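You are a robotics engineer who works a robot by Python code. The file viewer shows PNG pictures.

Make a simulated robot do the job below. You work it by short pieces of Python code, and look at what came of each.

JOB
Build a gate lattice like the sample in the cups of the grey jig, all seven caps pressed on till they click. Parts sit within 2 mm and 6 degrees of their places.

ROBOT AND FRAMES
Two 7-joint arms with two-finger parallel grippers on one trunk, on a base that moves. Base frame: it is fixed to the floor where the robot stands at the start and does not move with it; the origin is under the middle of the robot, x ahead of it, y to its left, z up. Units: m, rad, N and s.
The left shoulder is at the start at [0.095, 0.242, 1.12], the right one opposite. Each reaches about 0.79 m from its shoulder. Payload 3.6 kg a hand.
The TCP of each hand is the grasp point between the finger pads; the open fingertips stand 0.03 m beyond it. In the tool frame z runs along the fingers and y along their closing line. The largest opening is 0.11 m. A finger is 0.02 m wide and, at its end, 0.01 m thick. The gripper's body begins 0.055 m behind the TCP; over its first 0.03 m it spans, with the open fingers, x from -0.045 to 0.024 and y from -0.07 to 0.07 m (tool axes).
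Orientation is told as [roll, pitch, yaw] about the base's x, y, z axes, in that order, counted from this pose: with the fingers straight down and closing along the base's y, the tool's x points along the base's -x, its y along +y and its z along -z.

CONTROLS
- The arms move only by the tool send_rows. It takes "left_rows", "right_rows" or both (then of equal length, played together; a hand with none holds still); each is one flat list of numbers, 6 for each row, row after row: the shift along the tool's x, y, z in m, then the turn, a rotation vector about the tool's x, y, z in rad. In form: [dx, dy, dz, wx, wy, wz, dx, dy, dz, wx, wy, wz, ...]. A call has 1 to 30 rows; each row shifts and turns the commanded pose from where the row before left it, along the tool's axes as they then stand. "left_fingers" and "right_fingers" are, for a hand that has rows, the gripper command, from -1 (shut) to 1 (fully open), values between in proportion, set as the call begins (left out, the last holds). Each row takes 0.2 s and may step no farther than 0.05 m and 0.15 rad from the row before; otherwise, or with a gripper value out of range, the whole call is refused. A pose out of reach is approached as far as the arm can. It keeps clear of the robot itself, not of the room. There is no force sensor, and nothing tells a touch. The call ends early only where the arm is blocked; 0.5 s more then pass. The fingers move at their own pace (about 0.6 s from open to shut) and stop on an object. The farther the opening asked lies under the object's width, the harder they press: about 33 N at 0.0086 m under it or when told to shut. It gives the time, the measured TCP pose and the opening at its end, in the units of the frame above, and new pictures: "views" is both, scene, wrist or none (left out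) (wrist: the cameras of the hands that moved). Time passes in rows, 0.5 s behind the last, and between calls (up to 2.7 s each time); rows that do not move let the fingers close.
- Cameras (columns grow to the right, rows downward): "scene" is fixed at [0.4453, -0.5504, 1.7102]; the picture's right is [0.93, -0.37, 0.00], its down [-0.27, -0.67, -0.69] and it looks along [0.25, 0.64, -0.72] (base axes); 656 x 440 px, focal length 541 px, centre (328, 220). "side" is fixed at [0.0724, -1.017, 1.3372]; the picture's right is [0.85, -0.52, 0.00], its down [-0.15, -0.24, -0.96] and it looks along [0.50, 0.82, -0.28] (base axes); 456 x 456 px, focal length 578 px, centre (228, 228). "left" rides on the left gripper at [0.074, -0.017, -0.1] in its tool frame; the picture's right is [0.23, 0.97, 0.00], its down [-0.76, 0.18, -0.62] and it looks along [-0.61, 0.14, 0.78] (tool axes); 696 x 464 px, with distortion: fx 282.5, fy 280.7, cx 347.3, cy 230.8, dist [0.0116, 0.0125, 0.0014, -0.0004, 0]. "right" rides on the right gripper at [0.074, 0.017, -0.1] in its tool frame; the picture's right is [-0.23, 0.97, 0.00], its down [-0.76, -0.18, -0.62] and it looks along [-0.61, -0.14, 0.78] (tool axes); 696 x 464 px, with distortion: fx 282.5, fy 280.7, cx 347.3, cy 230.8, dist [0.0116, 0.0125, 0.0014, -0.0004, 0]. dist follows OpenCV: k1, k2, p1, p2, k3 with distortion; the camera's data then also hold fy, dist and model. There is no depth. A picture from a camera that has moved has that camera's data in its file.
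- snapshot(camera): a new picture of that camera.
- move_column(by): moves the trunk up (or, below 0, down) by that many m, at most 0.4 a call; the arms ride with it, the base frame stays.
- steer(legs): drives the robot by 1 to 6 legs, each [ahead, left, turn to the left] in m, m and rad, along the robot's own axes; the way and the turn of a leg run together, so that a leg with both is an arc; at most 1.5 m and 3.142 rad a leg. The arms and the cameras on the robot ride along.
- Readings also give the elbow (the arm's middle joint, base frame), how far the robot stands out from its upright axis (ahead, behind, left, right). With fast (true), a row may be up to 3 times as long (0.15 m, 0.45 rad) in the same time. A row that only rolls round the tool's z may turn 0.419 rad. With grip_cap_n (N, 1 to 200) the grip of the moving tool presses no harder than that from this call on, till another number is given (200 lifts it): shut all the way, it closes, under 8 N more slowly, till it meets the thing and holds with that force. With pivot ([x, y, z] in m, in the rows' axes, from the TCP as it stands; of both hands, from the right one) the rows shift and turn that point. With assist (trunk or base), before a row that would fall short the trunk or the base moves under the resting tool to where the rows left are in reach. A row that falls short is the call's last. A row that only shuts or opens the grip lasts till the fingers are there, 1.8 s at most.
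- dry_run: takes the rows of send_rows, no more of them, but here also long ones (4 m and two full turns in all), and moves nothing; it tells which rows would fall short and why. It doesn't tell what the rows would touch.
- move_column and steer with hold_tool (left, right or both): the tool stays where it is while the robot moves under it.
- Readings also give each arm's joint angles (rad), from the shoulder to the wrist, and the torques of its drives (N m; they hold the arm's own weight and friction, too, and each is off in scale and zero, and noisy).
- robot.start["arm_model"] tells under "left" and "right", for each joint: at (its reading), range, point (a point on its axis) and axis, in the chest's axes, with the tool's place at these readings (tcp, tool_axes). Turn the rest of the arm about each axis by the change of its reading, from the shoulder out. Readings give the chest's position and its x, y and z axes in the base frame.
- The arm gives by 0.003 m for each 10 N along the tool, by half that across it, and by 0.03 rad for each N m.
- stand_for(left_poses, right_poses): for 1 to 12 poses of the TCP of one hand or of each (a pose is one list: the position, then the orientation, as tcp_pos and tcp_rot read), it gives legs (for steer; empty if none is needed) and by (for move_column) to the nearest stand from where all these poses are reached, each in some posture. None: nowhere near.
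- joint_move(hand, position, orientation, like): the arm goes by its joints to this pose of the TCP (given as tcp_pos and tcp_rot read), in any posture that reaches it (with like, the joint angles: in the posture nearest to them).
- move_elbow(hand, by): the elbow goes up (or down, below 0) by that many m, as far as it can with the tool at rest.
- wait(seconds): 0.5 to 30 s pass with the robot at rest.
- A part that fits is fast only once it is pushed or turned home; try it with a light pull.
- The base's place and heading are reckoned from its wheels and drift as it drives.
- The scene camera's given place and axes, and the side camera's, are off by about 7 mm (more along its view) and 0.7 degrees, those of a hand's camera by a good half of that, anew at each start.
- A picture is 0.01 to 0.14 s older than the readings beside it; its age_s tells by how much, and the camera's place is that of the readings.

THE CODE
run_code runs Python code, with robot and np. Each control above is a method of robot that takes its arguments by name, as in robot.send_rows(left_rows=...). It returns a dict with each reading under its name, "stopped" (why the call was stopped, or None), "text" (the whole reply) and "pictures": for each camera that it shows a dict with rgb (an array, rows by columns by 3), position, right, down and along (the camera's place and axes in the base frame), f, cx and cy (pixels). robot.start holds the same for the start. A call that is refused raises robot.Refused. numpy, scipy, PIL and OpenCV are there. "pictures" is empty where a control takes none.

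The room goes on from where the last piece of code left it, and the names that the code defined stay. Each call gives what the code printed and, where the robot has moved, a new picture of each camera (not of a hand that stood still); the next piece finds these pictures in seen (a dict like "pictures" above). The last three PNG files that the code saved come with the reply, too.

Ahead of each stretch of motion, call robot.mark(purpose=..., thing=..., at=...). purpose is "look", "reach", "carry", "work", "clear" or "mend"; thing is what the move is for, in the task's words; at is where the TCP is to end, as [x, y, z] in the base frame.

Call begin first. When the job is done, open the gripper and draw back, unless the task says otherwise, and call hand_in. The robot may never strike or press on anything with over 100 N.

Request:
begin()

```text
The code runs in /workdir/runs/start0.
t: 0.0
left_tcp_pos: [0.481, 0.28, 1.1454]
left_tcp_rot: [0.001, -0.001, 0.001]
left_opening: 0.1099
left_joint angles: [2.487, 0.874, -1.838, 1.686, 2.861, -2.262, 1.623]
left_joint torques: [10.47, -4.1, 7.06, -2.48, 0.0, 0.05, 0.1]
left_elbow: [0.2691, 0.4622, 1.2561]
right_tcp_pos: [0.3991, -0.1015, 1.1389]
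right_tcp_rot: [0.0, 0.002, 0.002]
right_opening: 0.1099
right_joint angles: [2.445, 0.543, -1.639, 1.911, -1.614, 2.016, -2.44]
right_joint torques: [11.25, -0.24, 4.79, -2.87, -0.04, -0.03, 0.0]
right_elbow: [0.3178, -0.3776, 1.2929]
trunk travel left (down, up): [-0.237, 0.526]
robot x, y, heading: [0.0023, -0.0009, 0.003]
stands out: [0.533, 0.27, 0.535, 0.438]
chest position: [0.0775, 0.0001, 1.1234]
chest axes: [[0.9776, 0.0, -0.2104], [0.0, 1.0, -0.0001], [0.2104, 0.0001, 0.9776]]
at 0 s; pictures: scene, right, left, side
```

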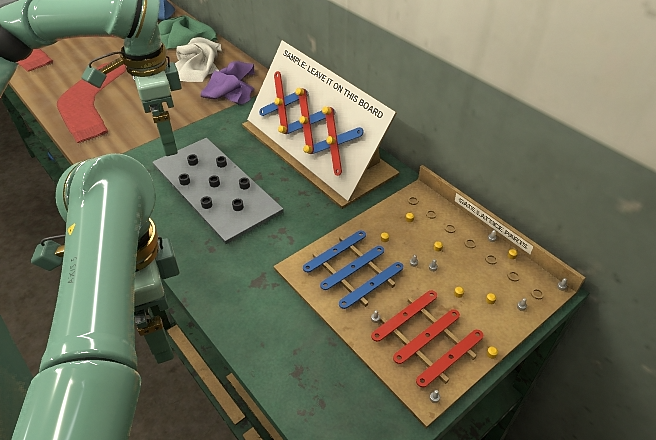

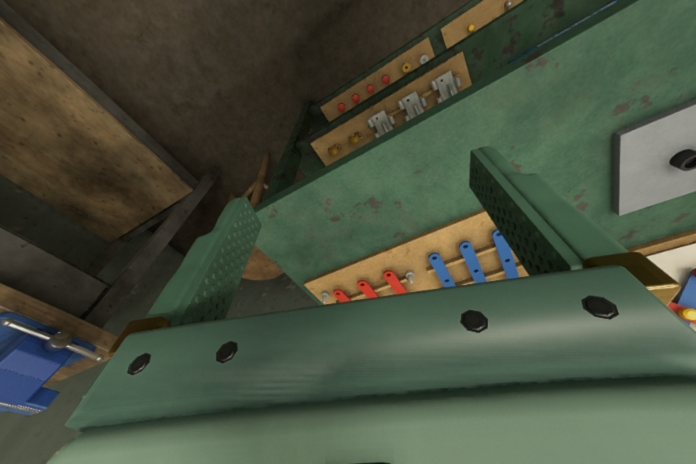

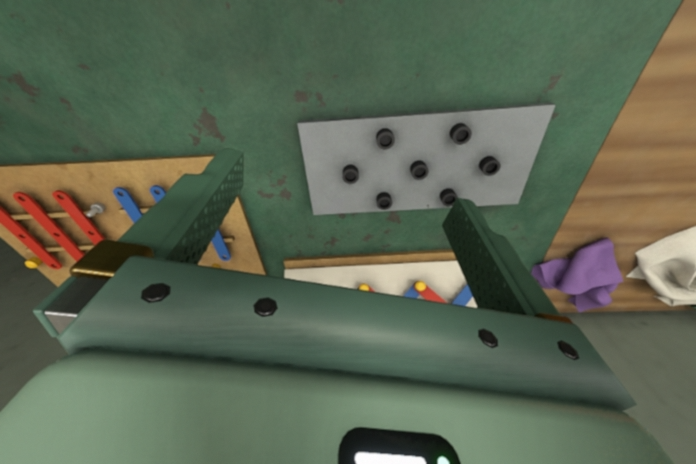

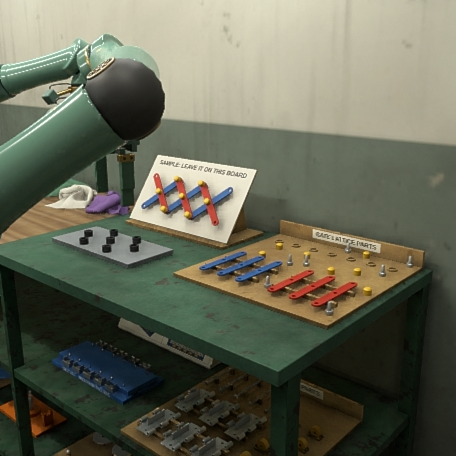

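```python
from PIL import Image
import cv2, json
S=robot.start
print(S.keys())
for k,v in S['pictures'].items():
    print(k,{a:(b if a!='rgb' else b.shape) for a,b in v.items()})
print(S['arm_model'])
print(S['text'])
def crop(rgb,box,s,name):
    im=Image.fromarray(rgb).crop(box); im=im.resize((int(im.width*s),int(im.height*s)),Image.BICUBIC); im.save(name)
sc=S['pictures']['scene']['rgb']
crop(sc,(240,30,410,210),6,'a.png')
crop(sc,(270,160,600,430),4,'b.png')
crop(S['pictures']['side']['rgb'],(40,140,440,340),4,'c.png')
```

```text
dict_keys(['stopped', 'text', 't', 'left_tcp_pos', 'left_tcp_rot', 'left_opening', 'left_joint angles', 'left_joint torques', 'left_elbow', 'right_tcp_pos', 'right_tcp_rot', 'right_opening', 'right_joint angles', 'right_joint torques', 'right_elbow', 'trunk travel left (down, up)', 'robot x, y, heading', 'stands out', 'chest position', 'chest axes', 'pictures', 'arm_model'])
scene {'position': array([ 0.4453, -0.5504,  1.7102]), 'right': array([ 0.9299, -0.3678,  0.    ]), 'down': array([-0.2665, -0.6739, -0.6891]), 'along': array([ 0.2535,  0.6408, -0.7246]), 'f': 540.8, 'cx': 328.0, 'cy': 220.0, 'age_s': 0.117, 'rgb': (440, 656, 3)}
right {'position': array([ 0.3244, -0.086 ,  1.24  ]), 'right': array([2.259e-01, 9.742e-01, 4.000e-04]), 'down': array([ 0.7618, -0.1768,  0.6233]), 'along': array([ 0.6072, -0.1405, -0.782 ]), 'f': 282.5, 'cx': 347.3, 'cy': 230.8, 'fy': 280.7, 'dist': array([ 0.0116,  0.0125,  0.0014, -0.0004,  0.    ]), 'model': 'radial', 'age_s': 0.121, 'rgb': (464, 696, 3)}
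left {'position': array([0.4061, 0.2629, 1.2472]), 'right': array([-0.2282,  0.9736, -0.0022]), 'down': array([0.7617, 0.1799, 0.6225]), 'along': array([ 0.6064,  0.1403, -0.7827]), 'f': 282.5, 'cx': 347.3, 'cy': 230.8, 'fy': 280.7, 'dist': array([ 0.0116,  0.0125,  0.0014, -0.0004,  0.    ]), 'model': 'radial', 'age_s': 0.106, 'rgb': (464, 696, 3)}
side {'position': array([ 0.0724, -1.017 ,  1.3372]), 'right': array([ 0.8517, -0.5241,  0.    ]), 'down': array([-0.146 , -0.2374, -0.9604]), 'along': array([ 0.5033,  0.8179, -0.2787]), 'f': 578.5, 'cx': 228.0, 'cy': 228.0, 'age_s': 0.121, 'rgb': (456, 456, 3)}
{'left': {'at': [2.48622, 0.87406, -1.83801, 1.68599, 2.8599, -2.26125, 1.62298], 'range': [[-1.15192, 2.96706], [-0.40143, 2.56563], [-2.56563, 2.56563], [0.03491, 2.51327], [-2.86234, 2.86234], [-2.86234, 2.86234], [-3.00197, 3.00197]], 'point': [[0.0193, 0.1736, 0.0002], [0.0193, 0.2416, 0.0002], [0.0559, 0.3134, 0.0478], [0.1604, 0.4629, 0.1714], [0.2302, 0.4182, 0.2212], [0.3498, 0.2805, 0.2926], [0.3614, 0.2805, 0.2389]], 'axis': [[0.0, -1.0, -0.0001], [-0.7932, -0.0001, 0.6089], [-0.3907, -0.767, -0.509], [0.6418, 0.1695, -0.7479], [-0.6106, 0.703, -0.3646], [-0.9509, 0.0444, 0.3063], [-0.2112, 0.0001, 0.9775]], 'slides': [False, False, False, False, False, False, False], 'tcp': [0.3899, 0.2805, 0.1069], 'tool_axes': [[-0.9775, -0.001, -0.2112], [-0.0009, 1.0, -0.0003], [0.2112, -0.0001, -0.9775]]}, 'right': {'at': [2.44521, 0.54315, -1.63904, 1.91183, -1.61391, 2.01533, -2.43945], 'range': [[-1.15192, 2.96706], [-0.40143, 2.56563], [-2.56563, 2.56563], [0.03491, 2.51327], [-2.86234, 2.86234], [-2.86234, 2.86234], [-3.00197, 3.00197]], 'point': [[0.0193, -0.1738, 0.0001], [0.0193, -0.2418, 0.0001], [0.0707, -0.2902, 0.0616], [0.2017, -0.3781, 0.2154], [0.2368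, -0.2939, 0.2472], [0.2715, -0.1024, 0.2692], [0.2831, -0.1024, 0.2154]], 'axis': [[0.0, -1.0, -0.0001], [0.7675, 0.0001, -0.641], [0.5488, -0.5168, 0.657], [-0.7432, 0.0583, 0.6666], [0.1772, 0.9778, 0.1121], [-0.4419, 0.6611, -0.6064], [0.21, 0.0001, -0.9777]], 'slides': [False, False, False, False, False, False, False], 'tcp': [0.3114, -0.1024, 0.0834], 'tool_axes': [[-0.9777, -0.0001, -0.21], [-0.0002, 1.0, 0.0001], [0.21, 0.0001, -0.9777]]}}
t: 0.0
left_tcp_pos: [0.481, 0.28, 1.1454]
left_tcp_rot: [0.001, -0.001, 0.001]
left_opening: 0.1099
left_joint angles: [2.487, 0.874, -1.838, 1.686, 2.861, -2.262, 1.623]
left_joint torques: [10.47, -4.1, 7.06, -2.48, 0.0, 0.05, 0.1]
left_elbow: [0.2691, 0.4622, 1.2561]
right_tcp_pos: [0.3991, -0.1015, 1.1389]
right_tcp_rot: [0.0, 0.002, 0.002]
right_opening: 0.1099
right_joint angles: [2.445, 0.543, -1.639, 1.911, -1.614, 2.016, -2.44]
right_joint torques: [11.25, -0.24, 4.79, -2.87, -0.04, -0.03, 0.0]
right_elbow: [0.3178, -0.3776, 1.2929]
trunk travel left (down, up): [-0.237, 0.526]
robot x, y, heading: [0.0023, -0.0009, 0.003]
stands out: [0.533, 0.27, 0.535, 0.438]
chest position: [0.0775, 0.0001, 1.1234]
chest axes: [[0.9776, 0.0, -0.2104], [0.0, 1.0, -0.0001], [0.2104, 0.0001, 0.9776]]
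at 0 s; pictures: a.png, b.png, c.png
```

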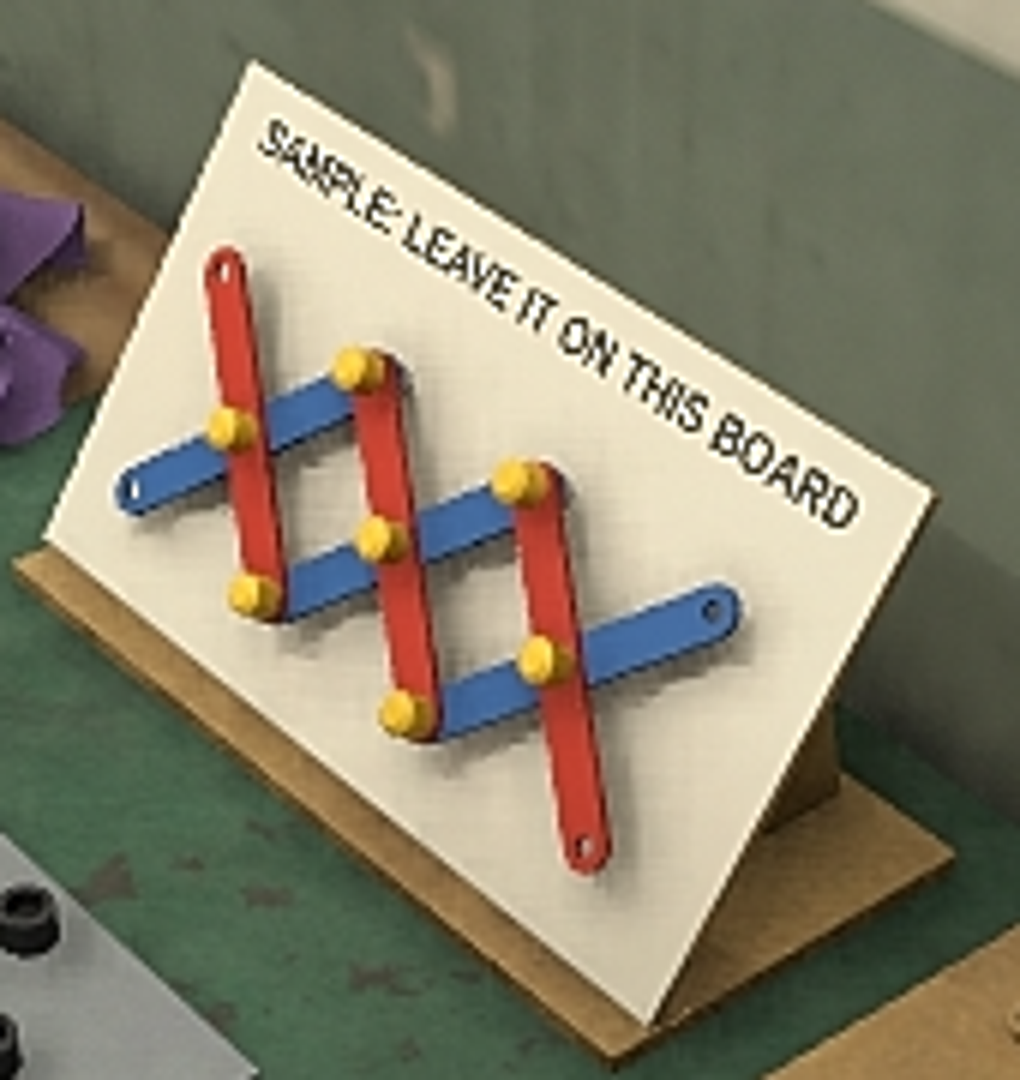

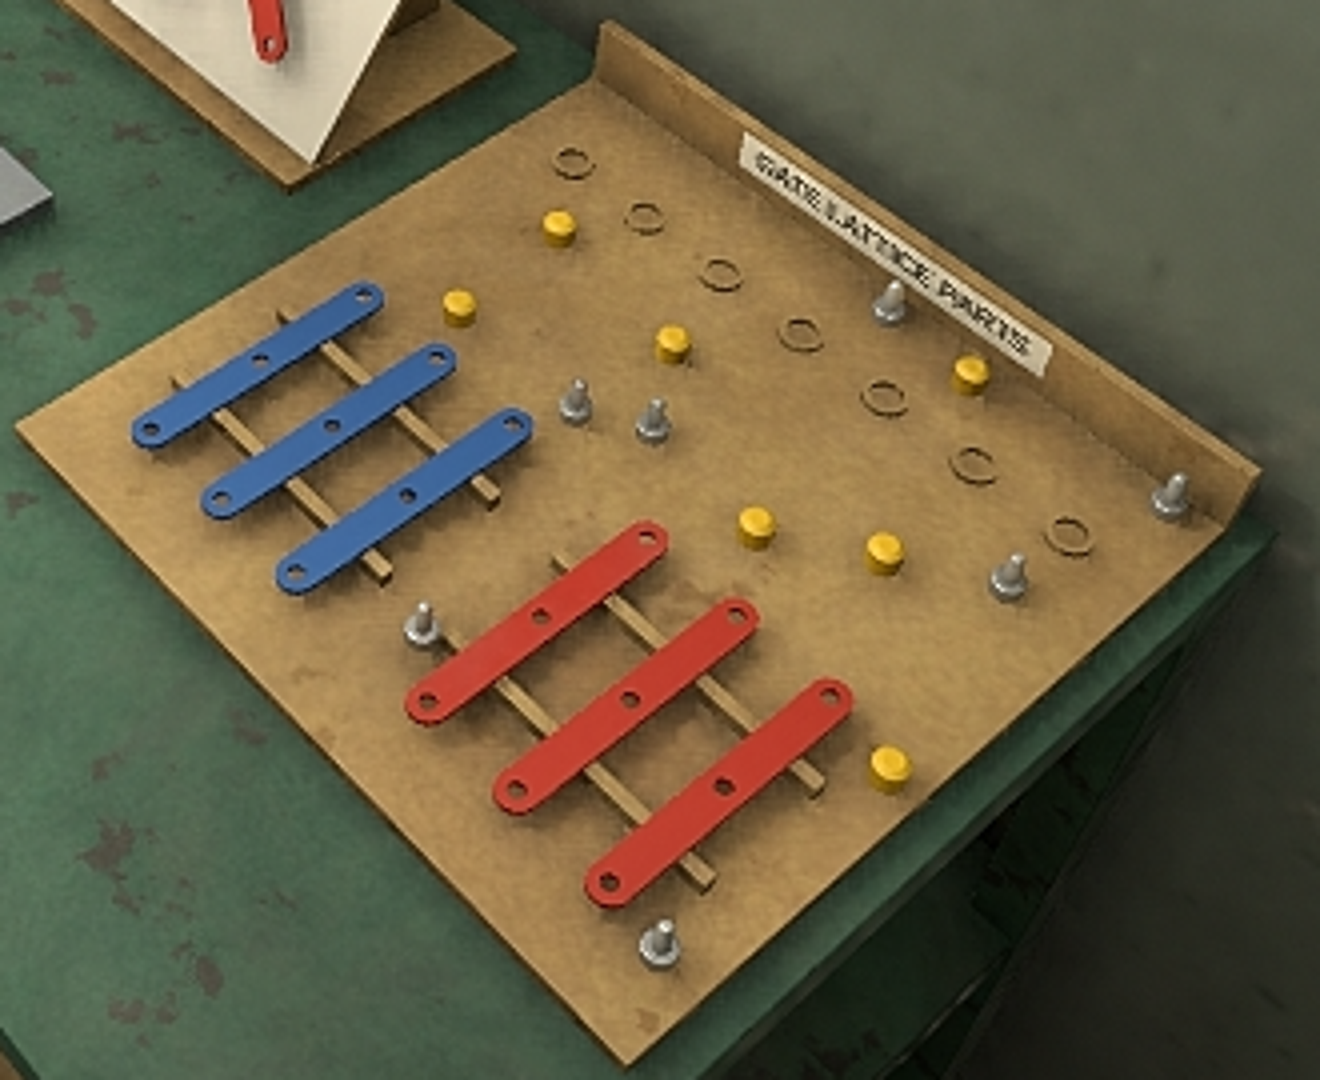

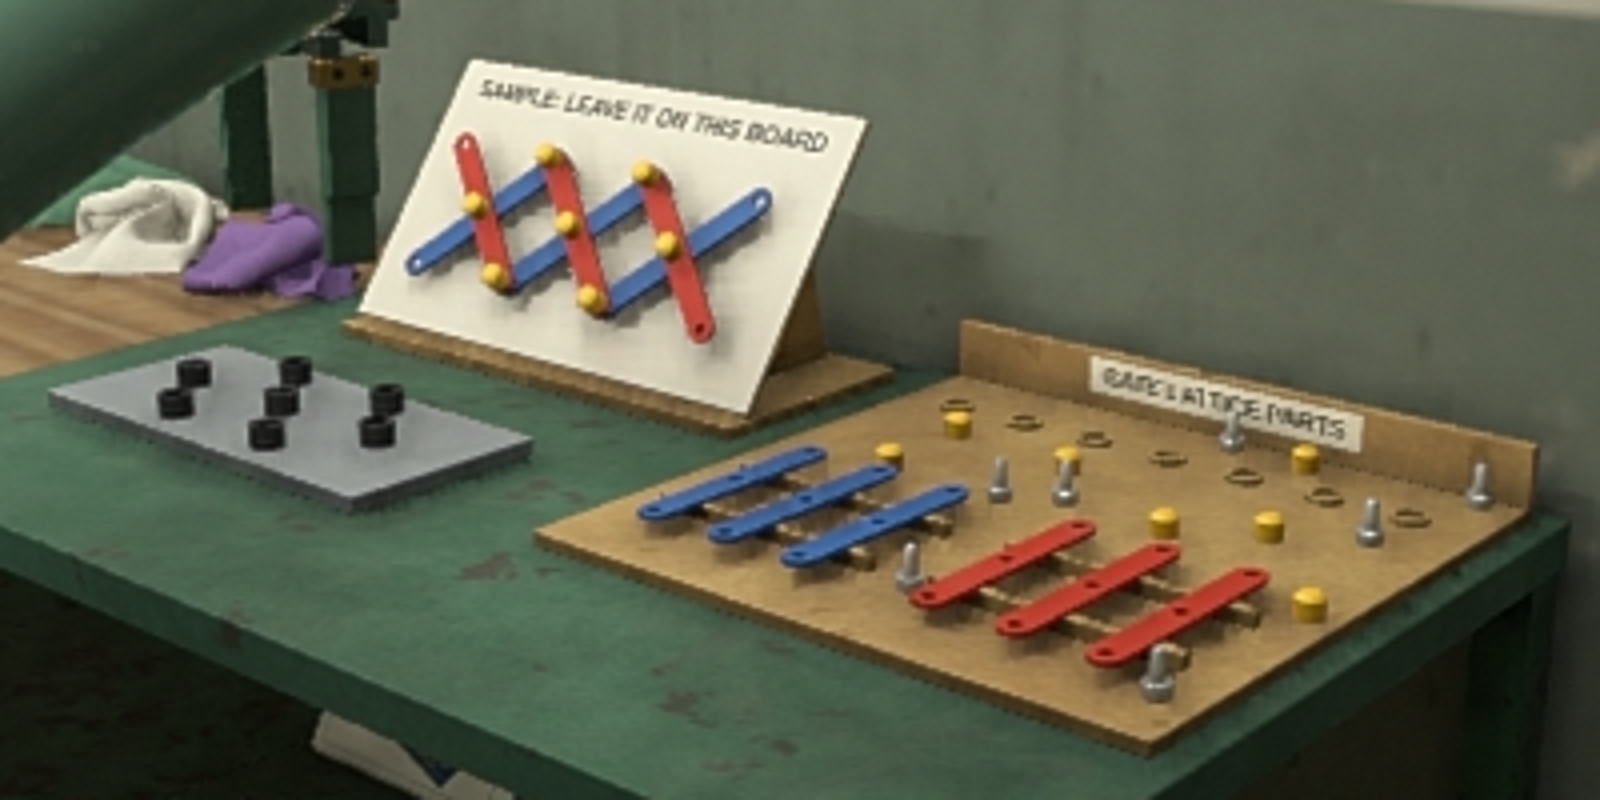

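```python
import time
from scipy.spatial.transform import Rotation as Rot
from scipy.optimize import least_squares
np.set_printoptions(precision=4,suppress=True,linewidth=160)
P0=S['pictures']
def camR(c): return np.array([c['right'],c['down'],c['along']]).T
def ray(c,u,v):
    if 'dist' in c:
        K=np.array([[c['f'],0,c['cx']],[0,c['fy'],c['cy']],[0,0,1]])
        x,y=cv2.undistortPoints(np.array([[[u,v]]],float),K,np.array(c['dist']))[0,0]
    else:
        x,y=(u-c['cx'])/c['f'],(v-c['cy'])/c['f']
    d=camR(c)@np.array([x,y,1]); return d/np.linalg.norm(d)
def proj(c,P):
    P=np.atleast_2d(P); q=(P-c['position'])@camR(c); x=q[:,0]/q[:,2]; y=q[:,1]/q[:,2]
    if 'dist' in c:
        k1,k2,p1,p2,k3=c['dist']; r2=x*x+y*y; k=1+k1*r2+k2*r2*r2
        x,y=x*k+2*p1*x*y+p2*(r2+2*x*x), y*k+p1*(r2+2*y*y)+2*p2*x*y
    return np.stack([c['f']*x+c['cx'],c.get('fy',c['f'])*y+c['cy']],1)
def onz(c,u,v,z):
    d=ray(c,u,v); return c['position']+d*(z-c['position'][2])/d[2]
def tri(obs):
    A=np.zeros((3,3));b=np.zeros(3)
    for c,u,v in obs:
        d=ray(c,u,v);M=np.eye(3)-np.outer(d,d);A+=M;b+=M@c['position']
    p=np.linalg.solve(A,b); return p,[ (proj(c,p)[0]-[u,v]).round(1) for c,u,v in obs]
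def B(x,y): return (270+x/4,160+y/4)
def C(x,y): return (40+x/4,140+y/4)
for n,a,b in [('tray near-left',B(17,427),C(535,535)),('tray near right',B(627,1066),C(1150,745)),('back top L',B(605,22),C(962,320)),('back top R',B(1260,470),C(1535,445)),
  ('blue0 near',B(150,430),C(652,510)),('red2 near',B(609,882),C(1103,652)),('red2 far',B(830,693),C(1250,575)),('cap',B(890,762),C(1309,596))]:
    print(n,tri([(P0['scene'],*a),(P0['side'],*b)]))
crop(sc,(140,125,300,255),8,'a.png')
crop(P0['left']['rgb'],(280,80,580,230),5,'b.png')
crop(P0['side']['rgb'],(45,215,185,275),10,'c.png')
```

```text
tray near-left (array([0.6016, 0.0996, 0.876 ]), [array([6. , 1.8]), array([-5.2, -1.3])])
tray near right (array([ 0.7247, -0.2872,  0.8714]), [array([5.3, 1.7]), array([-4.6, -0.2])])
back top L (array([0.9894, 0.2227, 0.9158]), [array([5.9, 1.5]), array([-4.8, -0.5])])
back top R (array([ 1.1241, -0.16  ,  0.9079]), [array([5.8, 1.2]), array([-4.4,  0.4])])
blue0 near (array([0.6574, 0.0627, 0.8913]), [array([5.8, 1.7]), array([-5.1, -1. ])])
red2 near (array([ 0.7498, -0.2225,  0.8876]), [array([5.3, 1.6]), array([-4.5, -0.2])])
red2 far (array([ 0.8854, -0.1782,  0.8837]), [array([5.7, 1.6]), array([-4.8, -0. ])])
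cap (array([ 0.8903, -0.2169,  0.884 ]), [array([5.7, 1.6]), array([-4.7,  0.1])])
at 0 s; pictures: a.png, b.png, c.png
```

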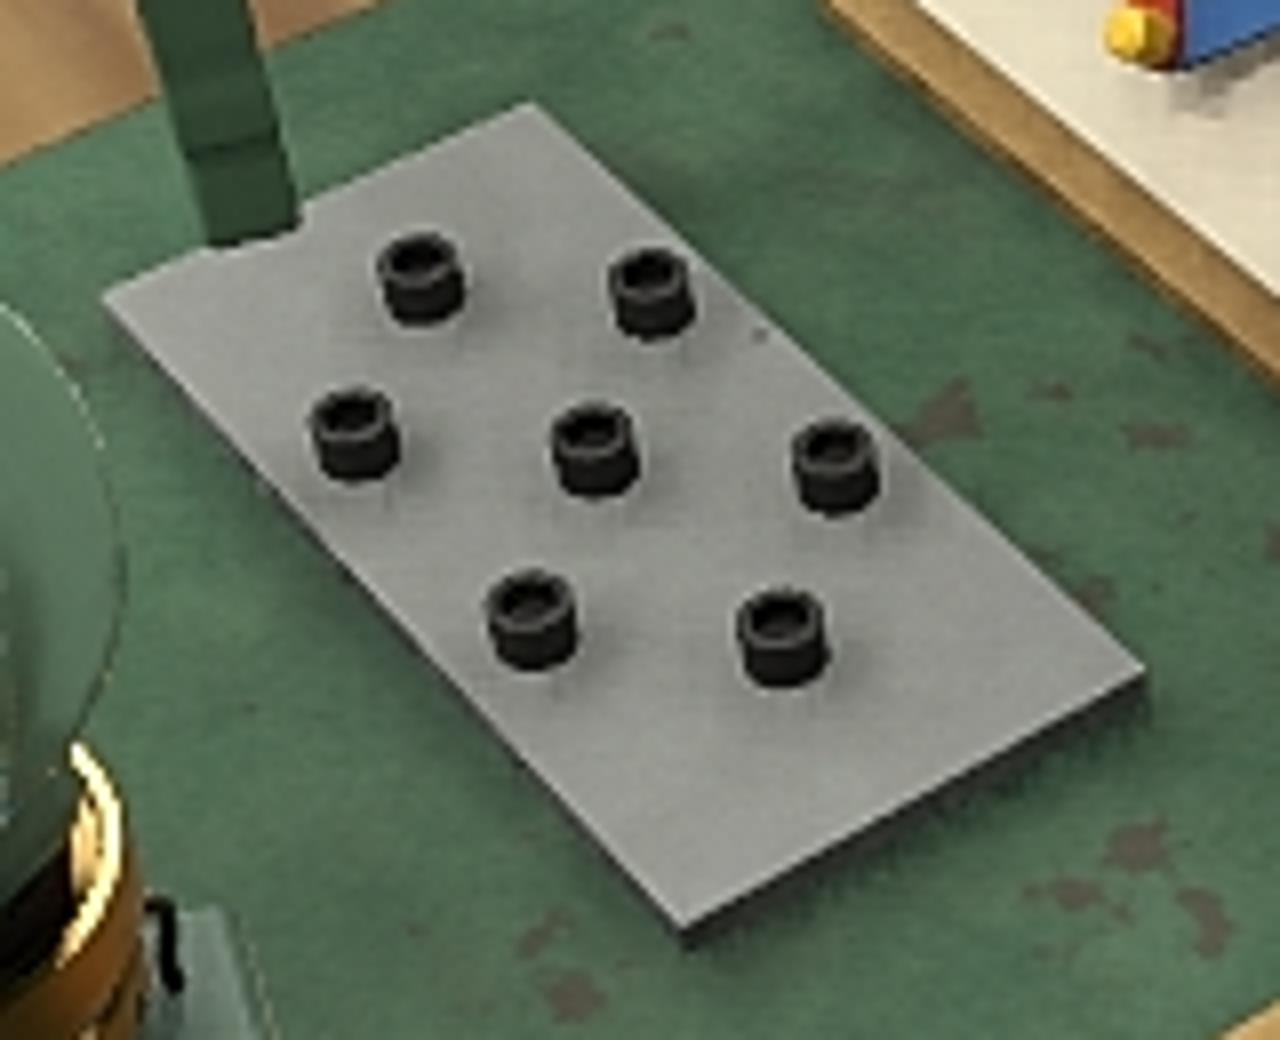

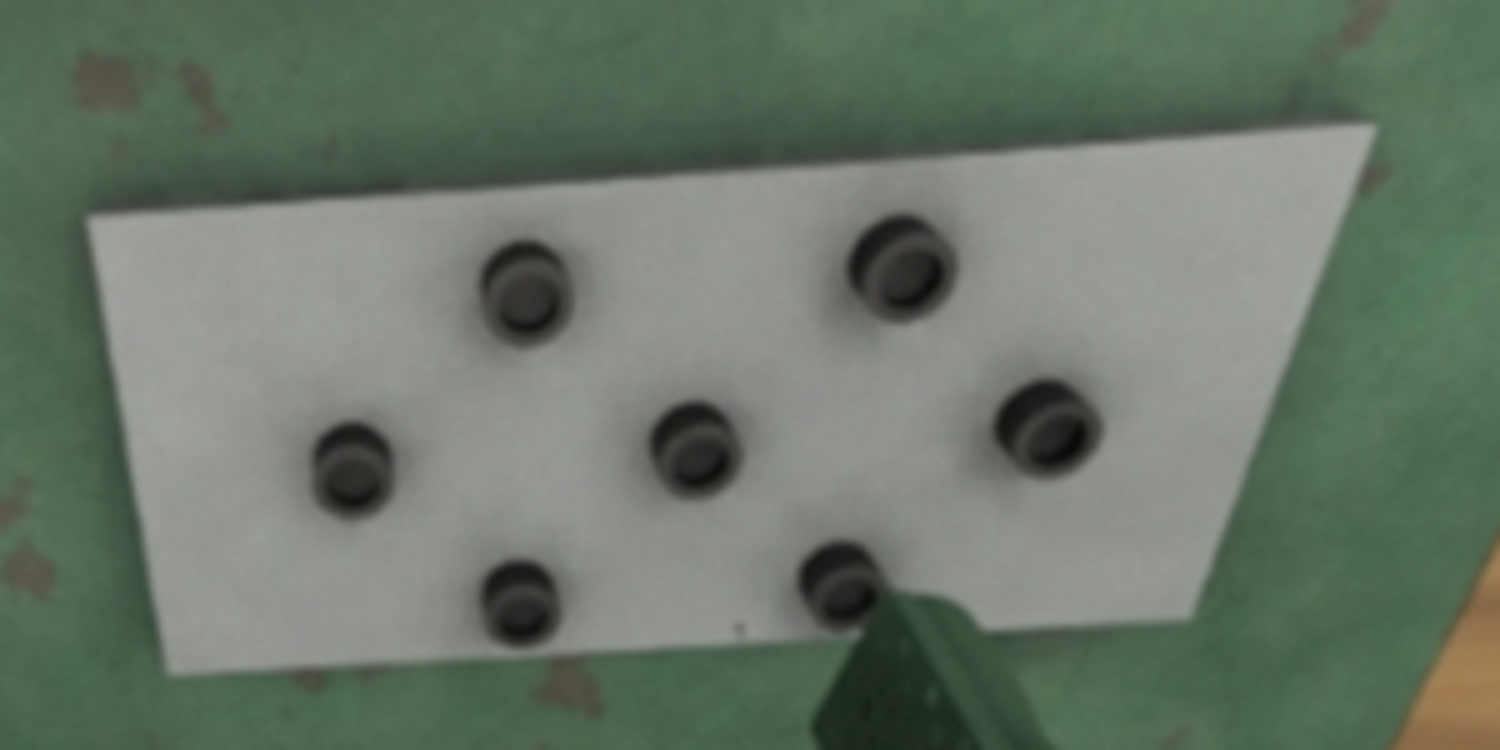

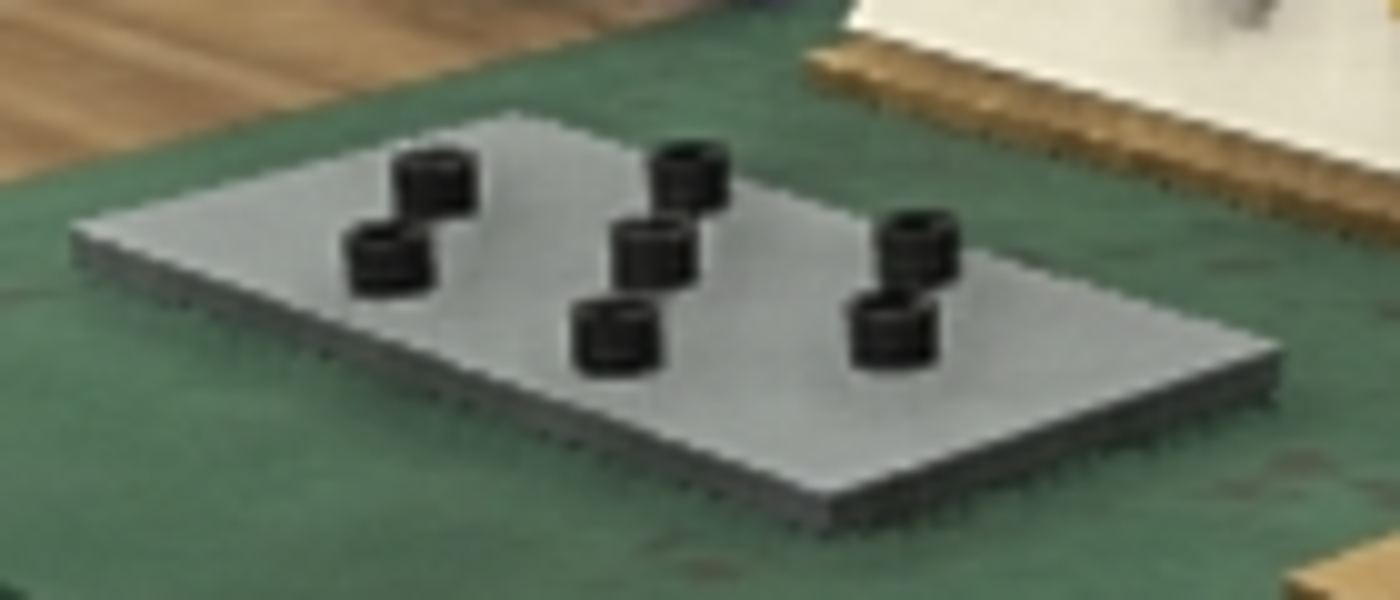

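```python
crop(P0['left']['rgb'],(0,140,280,300),5,'a.png')
crop(P0['right']['rgb'],(290,200,540,320),6,'b.png')
crop(P0['right']['rgb'],(580,80,696,340),4,'c.png')
```

```text
at 0 s; pictures: a.png, b.png, c.png
```

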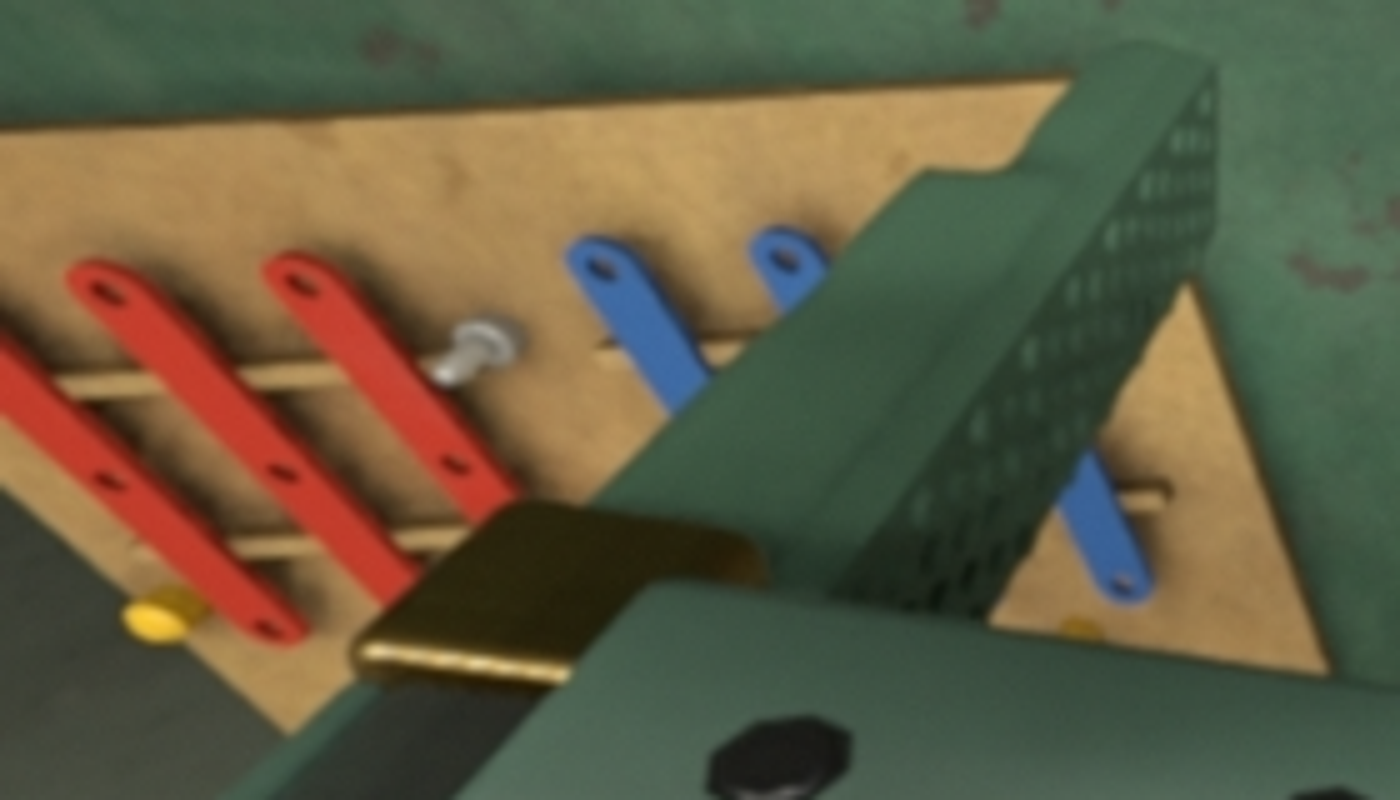

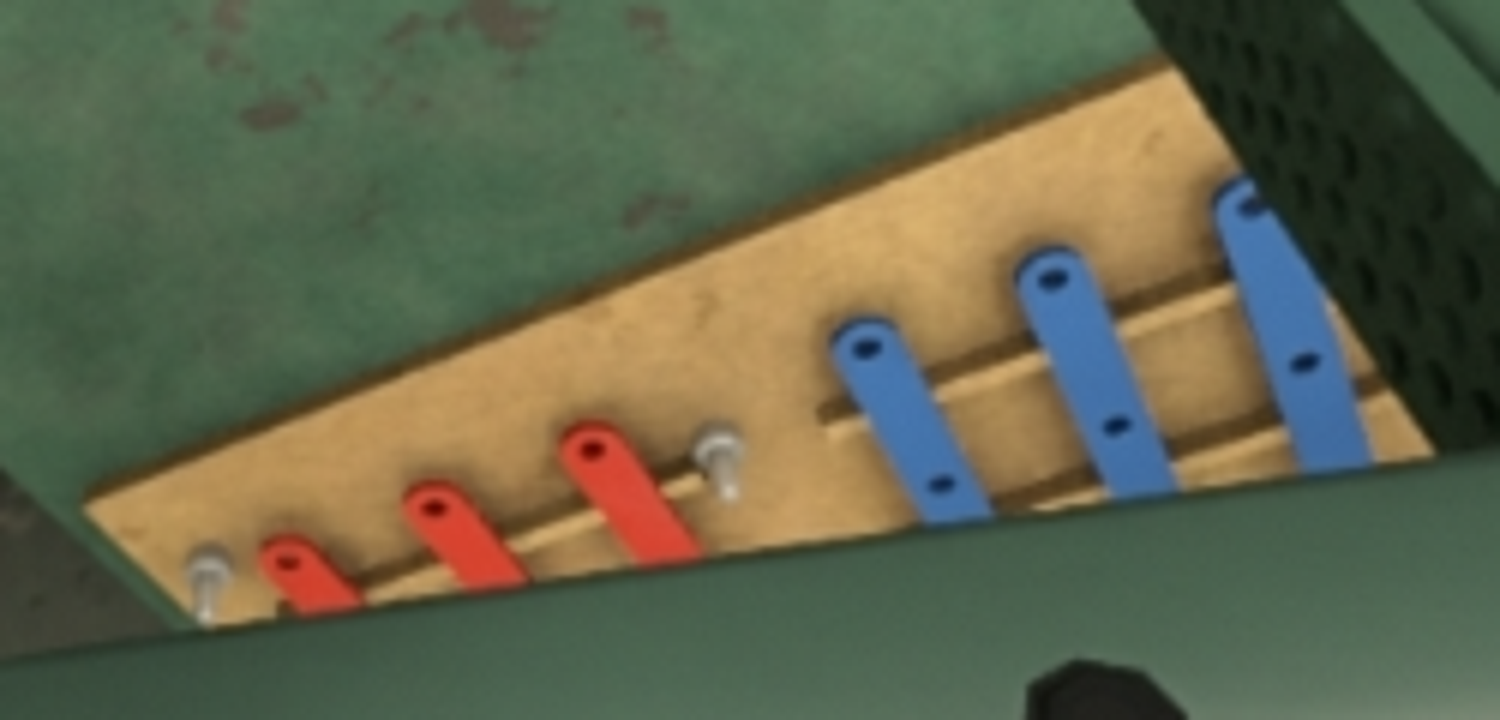

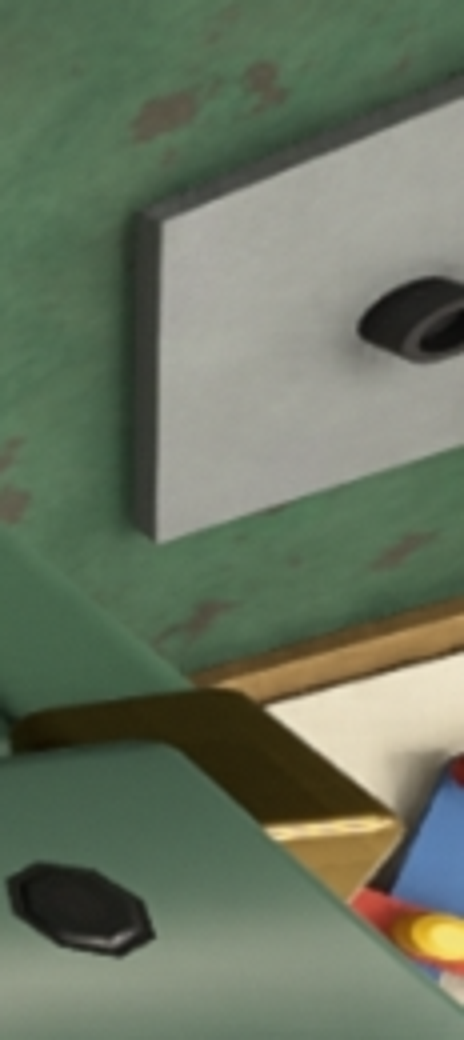

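```python
def cr(x0,y0,s): return lambda x,y:(x0+x/s,y0+y/s)
J=cr(140,125,8);Lj=cr(280,80,5);Sj=cr(45,215,10);Rj=cr(580,80,4);Lt=cr(0,140,5);Rt=cr(290,200,6)
O={}
def add(cam,f,**k):
    for n,p in k.items(): O.setdefault(n,{})[cam]=f(*p)
add('scene',J,jNL=(103,297),jFL=(530,101),jFR=(1146,668),jNR=(684,928),cL=(419,257),cFL=(650,273),cNL=(353,412),cM=(594,428),cFR=(835,446),cNR=(531,597),cR=(781,615))
add('left',Lj,jNR=(88,215),jNL=(1378,124),jFL=(1193,619),jFR=(167,675),cNR=(527,303),cNL=(908,277),cR=(352,482),cM=(697,460),cL=(1053,437),cFR=(521,614),cFL=(846,594))
add('side',Sj,jNL=(68,228),jFL=(515,110),jFR=(1283,345),jNR=(828,497),cL=(436,160),cFL=(689,153),cNL=(389,234),cM=(655,228),cFR=(917,222),cNR=(617,309),cR=(894,302))
add('right',Rj,jNR=(162,221),jFR=(158,543))
add('scene',B,b0n=(150,430),b0m=(260,359),b0f=(364,293),b1n=(220,499),b1m=(332,425),b1f=(437,356),b2n=(296,573),b2m=(408,495),b2f=(513,422),r0n=(427,701),r0m=(541,616),r0f=(646,538),r1n=(516,790),r1m=(630,699),r1f=(736,614),r2n=(609,882),r2m=(724,785),r2f=(830,693),tNL=(17,427),tNR=(627,1066),bkL=(605,22),bkR=(1260,470))
add('left',Lt,r1n=(106,293),r0n=(301,283),b2n=(601,267),b1n=(785,259),r2m=(109,480),r1m=(283,472),r0m=(456,464),r2f=(268,628),b0f=(1124,583))
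add('right',Rt,r2n=(288,562),r1n=(434,508),r0n=(592,449),b2n=(866,348),b1n=(1052,279),b0n=(1252,206),b2m=(941,484),b1m=(1117,425),b0m=(1305,362),tNR=(83,505))
add('side',C,tNL=(535,533),tNR=(1150,743),bkL=(964,320),bkR=(1537,444),b0n=(652,510),r2n=(1103,652),r2f=(1250,575),r2m=(1181,610),r1m=(1091,584),r1n=(1012,623),r0n=(925,595),r0m=(1005,557),r0f=(1080,525),r1f=(1162,549),b2m=(879,520),b2n=(796,554),b1n=(723,532),b1m=(806,498))
def adj(c,x):
    c=dict(c); R=camR(c); R2=R@Rot.from_rotvec(x[3:6]).as_matrix()
    c['position']=c['position']+R@x[:3]; c['right'],c['down'],c['along']=R2.T; return c
cams=['scene','side','left','right']; names=[n for n in O if len(O[n])>1]
X0=np.array([tri([(P0[c],*uv) for c,uv in O[n].items()])[0] for n in names])
grp=[[i for i,n in enumerate(names) if n[0]=='c'],[i for i,n in enumerate(names) if n[0]=='j'],[i for i,n in enumerate(names) if n[0] in 'br' and n[1] in '012'],[i for i,n in enumerate(names) if n[0]=='t']]
def res(x):
    cs={c:adj(P0[c],x[6*i:6*i+6]) for i,c in enumerate(cams)}; X=x[24:].reshape(-1,3); r=[]
    for n,p in zip(names,X):
        for c,uv in O[n].items(): r+=list((proj(cs[c],p)[0]-uv)/0.35)
    for i,c in enumerate(cams):
        k=1 if i<2 else .55
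        r+=list(x[6*i:6*i+3]/(0.005*k))+list(x[6*i+3:6*i+6]/(0.008*k))
    for g in grp: r+=list((X[g,2]-X[g,2].mean())/0.0002)
    return np.array(r)
sol=least_squares(res,np.r_[np.zeros(24),X0.ravel()],x_scale=0.001)
print(np.sqrt(np.mean(sol.fun**2)));print(sol.x[:24].reshape(4,6))
CA={c:adj(P0[c],sol.x[6*i:6*i+6]) for i,c in enumerate(cams)}
W=dict(zip(names,sol.x[24:].reshape(-1,3)))
for n in names: print(n,W[n])
d=lambda a,b:np.linalg.norm(W[a]-W[b])
print([round(d(a,b),4) for a,b in [('cM','cNL'),('cM','cNR'),('cM','cFL'),('cM','cFR'),('cM','cL'),('cM','cR'),('cNL','cFL'),('r2n','r2f'),('r1n','r1f'),('b0n','b0f'),('r0n','r1n'),('jNL','jNR'),('jNL','jFL')]])
```

```text
0.5002599662799613
[[ 0.0075 -0.0016  0.0084  0.0053  0.0053  0.0103]
 [-0.0022  0.0003 -0.0037 -0.0011 -0.0091  0.0018]
 [ 0.0003  0.0007 -0.0025  0.0011  0.0025  0.0007]
 [-0.0008 -0.0011  0.0005 -0.0023 -0.0044 -0.0003]]
jNL [0.441  0.5417 0.8666]
jFL [0.5832 0.5863 0.8667]
jFR [0.6802 0.2706 0.8667]
jNR [0.5374 0.2264 0.8666]
cL [0.5312 0.4991 0.8831]
cFL [0.5925 0.4661 0.8831]
cNL [0.4988 0.4381 0.8831]
cM [0.5605 0.405  0.8831]
cFR [0.6218 0.3723 0.8831]
cNR [0.5279 0.3437 0.8831]
cR [0.5896 0.3111 0.8831]
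b0n [0.6674 0.0868 0.8778]
b0m [0.7346 0.1078 0.8778]
b0f [0.8015 0.1291 0.8778]
b1n [0.6839 0.035  0.8777]
b1m [0.7511 0.0553 0.8778]
b2n [ 0.6997 -0.0178  0.8778]
b2m [0.767  0.0026 0.8778]
r0n [ 0.7258 -0.1026  0.8778]
r0m [ 0.7932 -0.0819  0.8778]
r0f [ 0.8595 -0.0627  0.8778]
r1n [ 0.7421 -0.1562  0.8778]
r1m [ 0.8091 -0.1355  0.8777]
r1f [ 0.8756 -0.1151  0.8777]
r2n [ 0.7578 -0.2086  0.8778]
r2m [ 0.825  -0.1882  0.8778]
r2f [ 0.8916 -0.1673  0.8777]
tNL [0.6105 0.1255 0.8621]
tNR [ 0.7321 -0.2739  0.8621]
bkL [1.004  0.245  0.9046]
bkR [ 1.1296 -0.1521  0.9038]
[np.float64(0.0701), np.float64(0.0694), np.float64(0.069), np.float64(0.0695), np.float64(0.0986), np.float64(0.0983), np.float64(0.0978), np.float64(0.1401), np.float64(0.1397), np.float64(0.1406), np.float64(0.056), np.float64(0.3297), np.float64(0.1491)]
at 0 s; pictures: none, as the robot has not moved
```

```python
th=np.arctan2(*(W['r2f']-W['r2n'])[[1,0]]); print(np.degrees(th), np.degrees(np.arctan2(*(W['jNL']-W['jNR'])[[1,0]]))-90)
U=np.array([np.cos(th),np.sin(th),0]);V=np.array([-np.sin(th),np.cos(th),0])
uv=lambda p:np.array([p@U,p@V,p[2]])
pins={'p0':((575,410),(999,492),(580,384),(1000,461)),'p1':((653,429),(1066,495),(658,403),(1067,465)),'p2':((421,634),(910,578),(425,607),(910,547)),'p3':((659,953),(1158,687),(665,926),(1158,652)),'p4':((1008,586),(1369,536),(1017,559),(1372,502)),'p5':((1169,505),(1479,498),(1179,478),(1482,467)),'p6':((888,310),(1231,441),(896,286),(1233,412))}
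caps={'k0':((459,301),(889,450)),'k1':((559,222),(958,417)),'k2':((673,337),(1068,453)),'k3':((756,520),(1164,515)),'k4':((884,546),(1268,519)),'k5':((890,762),(1309,596)),'k6':((971,367),(1305,452))}
for n,(a,b,c,e) in pins.items():
    p,r=tri([(CA['scene'],*B(*a)),(CA['side'],*C(*b))]);q,r2=tri([(CA['scene'],*B(*c)),(CA['side'],*C(*e))]);W[n]=p;print(n,p,uv(p),q,r,r2)
for n,(a,b) in caps.items():
    p,r=tri([(CA['scene'],*B(*a)),(CA['side'],*C(*b))]);W[n]=p;print(n,p,uv(p),r)
for n,p in [('edge1',(172,287)),('edge2',(280,430)),('right1',(435,440)),('right2',(588,293))]: print(n,uv(onz(CA['scene'],*p,0.857)))
for n,p in [('corner',(278,375)),('near',(0,257)),('back',(432,270))]: print(n,uv(onz(CA['side'],*p,0.857)))
for n,a,b in [('boardTL',(252,60),(472,60)),('boardTR',(935,493),(866,120)),('boardBR',(650,1022),(749,412)),('boardBL',(45,538),(360,311))]:
    p,r=tri([(CA['scene'],240+a[0]/6,30+a[1]/6),(CA['side'],*C(*b))]);W[n]=p;print(n,p,uv(p),r)
for n in ['cL','cM','cR','tNL','tNR','bkL','bkR','b0m','r2m']: print(n,uv(W[n]))
def pose(p,z,yaw=th,pitch=0): return [p[0],p[1],z,0,pitch,yaw]
for hand in ['left','right']:
  for L in (['cL','cR','p2','p3','p4','p5','p6','k1','r2m'],['p5'],['p6'],['cL','p6'],['cL','r2m']):
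    try:
        r=robot.stand_for(**{hand+'_poses':[pose(W[n],0.9) for n in L]}); print(hand,L,r['text'] if r else r)
    except Exception as e: print(hand,L,e)
```

```text
17.125801318447103 17.007942243884713
p0 [0.8698 0.0247 0.869 ] [ 0.8385 -0.2325  0.869 ] [0.8703 0.0251 0.8884] [array([-0., -0.]), array([0.1, 0. ])] [array([-0.1, -0.1]), array([0.1, 0. ])]
p1 [ 0.8997 -0.0011  0.8693] [ 0.8594 -0.266   0.8693] [0.9004 0.0001 0.8878] [array([ 0.1, -0. ]), array([-0.1,  0. ])] [array([0.2, 0. ]), array([-0.1,  0. ])]
p2 [ 0.7407 -0.067   0.8722] [ 0.6881 -0.2822  0.8722] [ 0.7427 -0.0641  0.8886] [array([ 0.1, -0. ]), array([-0.,  0.])] [array([-0.1, -0.1]), array([0.1, 0. ])]
p3 [ 0.7646 -0.2409  0.87  ] [ 0.6598 -0.4553  0.87  ] [ 0.7664 -0.2379  0.8868] [array([0.2, 0. ]), array([-0.2,  0. ])] [array([0.2, 0. ]), array([-0.1,  0. ])]
p4 [ 1.0049 -0.1443  0.8685] [ 0.9178 -0.4338  0.8685] [ 1.0049 -0.1437  0.8887] [array([-0.3, -0.1]), array([0.3, 0. ])] [array([ 0.1, -0. ]), array([-0.,  0.])]
p5 [ 1.1034 -0.1356  0.87  ] [ 1.0146 -0.4545  0.87  ] [ 1.1042 -0.1342  0.8888] [array([-0.2, -0.1]), array([0.2, 0. ])] [array([0.2, 0. ]), array([-0.1,  0. ])]
p6 [1.0512 0.0213 0.8702] [ 1.0108 -0.2892  0.8702] [1.0503 0.0202 0.8901] [array([-0.1, -0. ]), array([0.1, 0. ])] [array([-0., -0.]), array([0.1, 0. ])]
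k0 [0.8457 0.1066 0.8763] [ 0.8396 -0.1471  0.8763] [array([ 0.1, -0. ]), array([-0.,  0.])]
k1 [0.9205 0.137  0.8769] [ 0.92   -0.1401  0.8769] [array([ 0.2, -0. ]), array([-0.1,  0. ])]
k2 [0.9353 0.0424 0.8769] [ 0.9063 -0.2349  0.8769] [array([0.2, 0. ]), array([-0.2,  0. ])]
k3 [ 0.9134 -0.0724  0.8764] [ 0.8516 -0.3382  0.8764] [array([0.3, 0. ]), array([-0.2,  0. ])]
k4 [ 0.9608 -0.1075  0.8757] [ 0.8866 -0.3857  0.8757] [array([ 0.1, -0. ]), array([-0.1,  0. ])]
k5 [ 0.8982 -0.2048  0.8759] [ 0.798  -0.4602  0.8759] [array([0.1, 0. ]), array([-0.,  0.])]
k6 [ 1.0639 -0.0309  0.8756] [ 1.0076 -0.3428  0.8756] [array([ 0., -0.]), array([0., 0.])]
edge1 [0.4396 0.0293 0.857 ]
edge2 [ 0.4372 -0.3327  0.857 ]
right1 [ 0.6151 -0.4994  0.857 ]
right2 [ 1.0506 -0.4926  0.857 ]
corner [ 0.4258 -0.5085  0.857 ]
near [0.4182 0.37   0.857 ]
back [ 1.0471 -0.4956  0.857 ]
boardTL [0.8198 0.6546 1.0488] [0.9762 0.3842 1.0488] [array([-0.1, -0.1]), array([0.1, 0. ])]
boardTR [0.9394 0.2735 1.0486] [ 0.9782 -0.0153  1.0486] [array([-0.3, -0.1]), array([0.2, 0. ])]
boardBR [0.8209 0.2355 0.8705] [ 0.8538 -0.0167  0.8705] [array([0.4, 0. ]), array([-0.3, -0. ])]
boardBL [0.699  0.6136 0.8701] [0.8487 0.3806 0.8701] [array([ 0., -0.]), array([-0., -0.])]
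cL [0.6546 0.3205 0.8831]
cM [0.6549 0.2219 0.8831]
cR [0.6551 0.1237 0.8831]
tNL [ 0.6204 -0.0598  0.8621]
tNR [ 0.6189 -0.4773  0.8621]
bkL [ 1.0316 -0.0615  0.9046]
bkR [ 1.0347 -0.478   0.9038]
b0m [ 0.7337 -0.1133  0.8778]
r2m [ 0.733  -0.4228  0.8778]
left ['cL', 'cR', 'p2', 'p3', 'p4', 'p5', 'p6', 'k1', 'r2m'] legs: None
by: None
left ['p5'] legs: [[0.3, -0.3, 0.0], [0.0, 0.0, -0.524]]
by: -0.1
left ['p6'] legs: [[0.3, -0.3, 0.0], [0.0, 0.0, -0.524]]
by: -0.1
left ['cL', 'p6'] legs: None
by: None
left ['cL', 'r2m'] legs: [[0.225, -0.15, 0.0], [0.0, 0.0, -0.262]]
by: -0.1
right ['cL', 'cR', 'p2', 'p3', 'p4', 'p5', 'p6', 'k1', 'r2m'] legs: None
by: None
right ['p5'] legs: [[0.3, -0.3, 0.0], [0.0, 0.0, 1.047]]
by: -0.1
right ['p6'] legs: [[0.225, -0.075, 0.0], [0.0, 0.0, 1.047]]
by: -0.1
right ['cL', 'p6'] legs: None
by: None
right ['cL', 'r2m'] legs: [[0.15, 0.075, 0.0], [0.0, 0.0, 1.047]]
by: 0.0
at 0 s; pictures: scene, side
```

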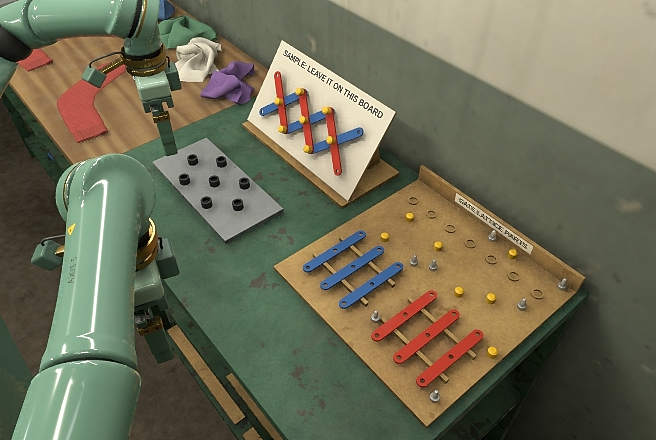

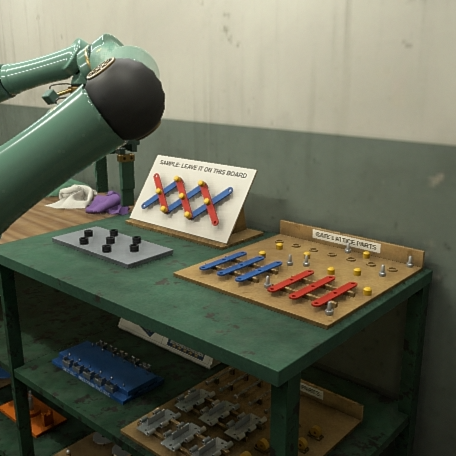

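```python
R0=np.diag([-1.,1,-1])
def Rt_(rpy): return Rot.from_euler('xyz',rpy).as_matrix()@R0
def rpy_(R): return Rot.from_matrix(R@R0.T).as_euler('xyz')
def row_to(p0,Ra,p1,Rb): return list(Ra.T@(np.array(p1)-p0))+list(Rot.from_matrix(Ra.T@Rb).as_rotvec())
p0=np.array(S['right_tcp_pos']);Ra=Rt_(S['right_tcp_rot'])
for x in [0.66,0.70,0.74,0.78,0.82,0.86]:
    r=robot.dry_run(right_rows=row_to(p0,Ra,[x,-0.242,0.91],Rt_([0,0,0])))
    print(x,r['text'])
print(r.keys())
```

```text
0.66 right hand would fall short: row 1 (row 1: joint 7 at its end (1 is at the shoulder); short by 0.046 m and 0.0 rad; another posture of the arm reaches the last pose; with assist the robot looks for a place from which the rows are in reach)
0.7 right hand would fall short: row 1 (row 1: joint 7 at its end (1 is at the shoulder); short by 0.101 m and 0.0 rad; another posture of the arm reaches the last pose; with assist the robot looks for a place from which the rows are in reach)
0.74 right hand would fall short: row 1 (row 1: joint 7 at its end (1 is at the shoulder); short by 0.152 m and 0.0 rad; the last pose is in reach with the trunk moved by -0.15 m; with assist the robot looks for a place from which the rows are in reach)
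0.78 right hand would fall short: row 1 (row 1: joint 7 at its end (1 is at the shoulder); short by 0.198 m and 0.0 rad; no clear posture reaches the last pose from here; it does with the base 0.1 m ahead and 0.0 to the left and the trunk moved by -0.15; with assist the robot looks for a place from which the rows are in reach)
0.82 right hand would fall short: row 1 (row 1: joint 7 at its end (1 is at the shoulder); short by 0.244 m and 0.0 rad; no clear posture reaches the last pose from here; it does with the base 0.2 m ahead and 0.0 to the left; with assist the robot looks for a place from which the rows are in reach)
0.86 right hand would fall short: row 1 (row 1: joint 7 at its end (1 is at the shoulder); short by 0.28 m and 0.017 rad; no clear posture reaches the last pose from here; it does with the base 0.2 m ahead and 0.0 to the left and the trunk moved by -0.15; with assist the robot looks for a place from which the rows are in reach)
dict_keys(['stopped', 'text', 'right hand would fall short', 'pictures'])
at 0 s; pictures: scene, side
```

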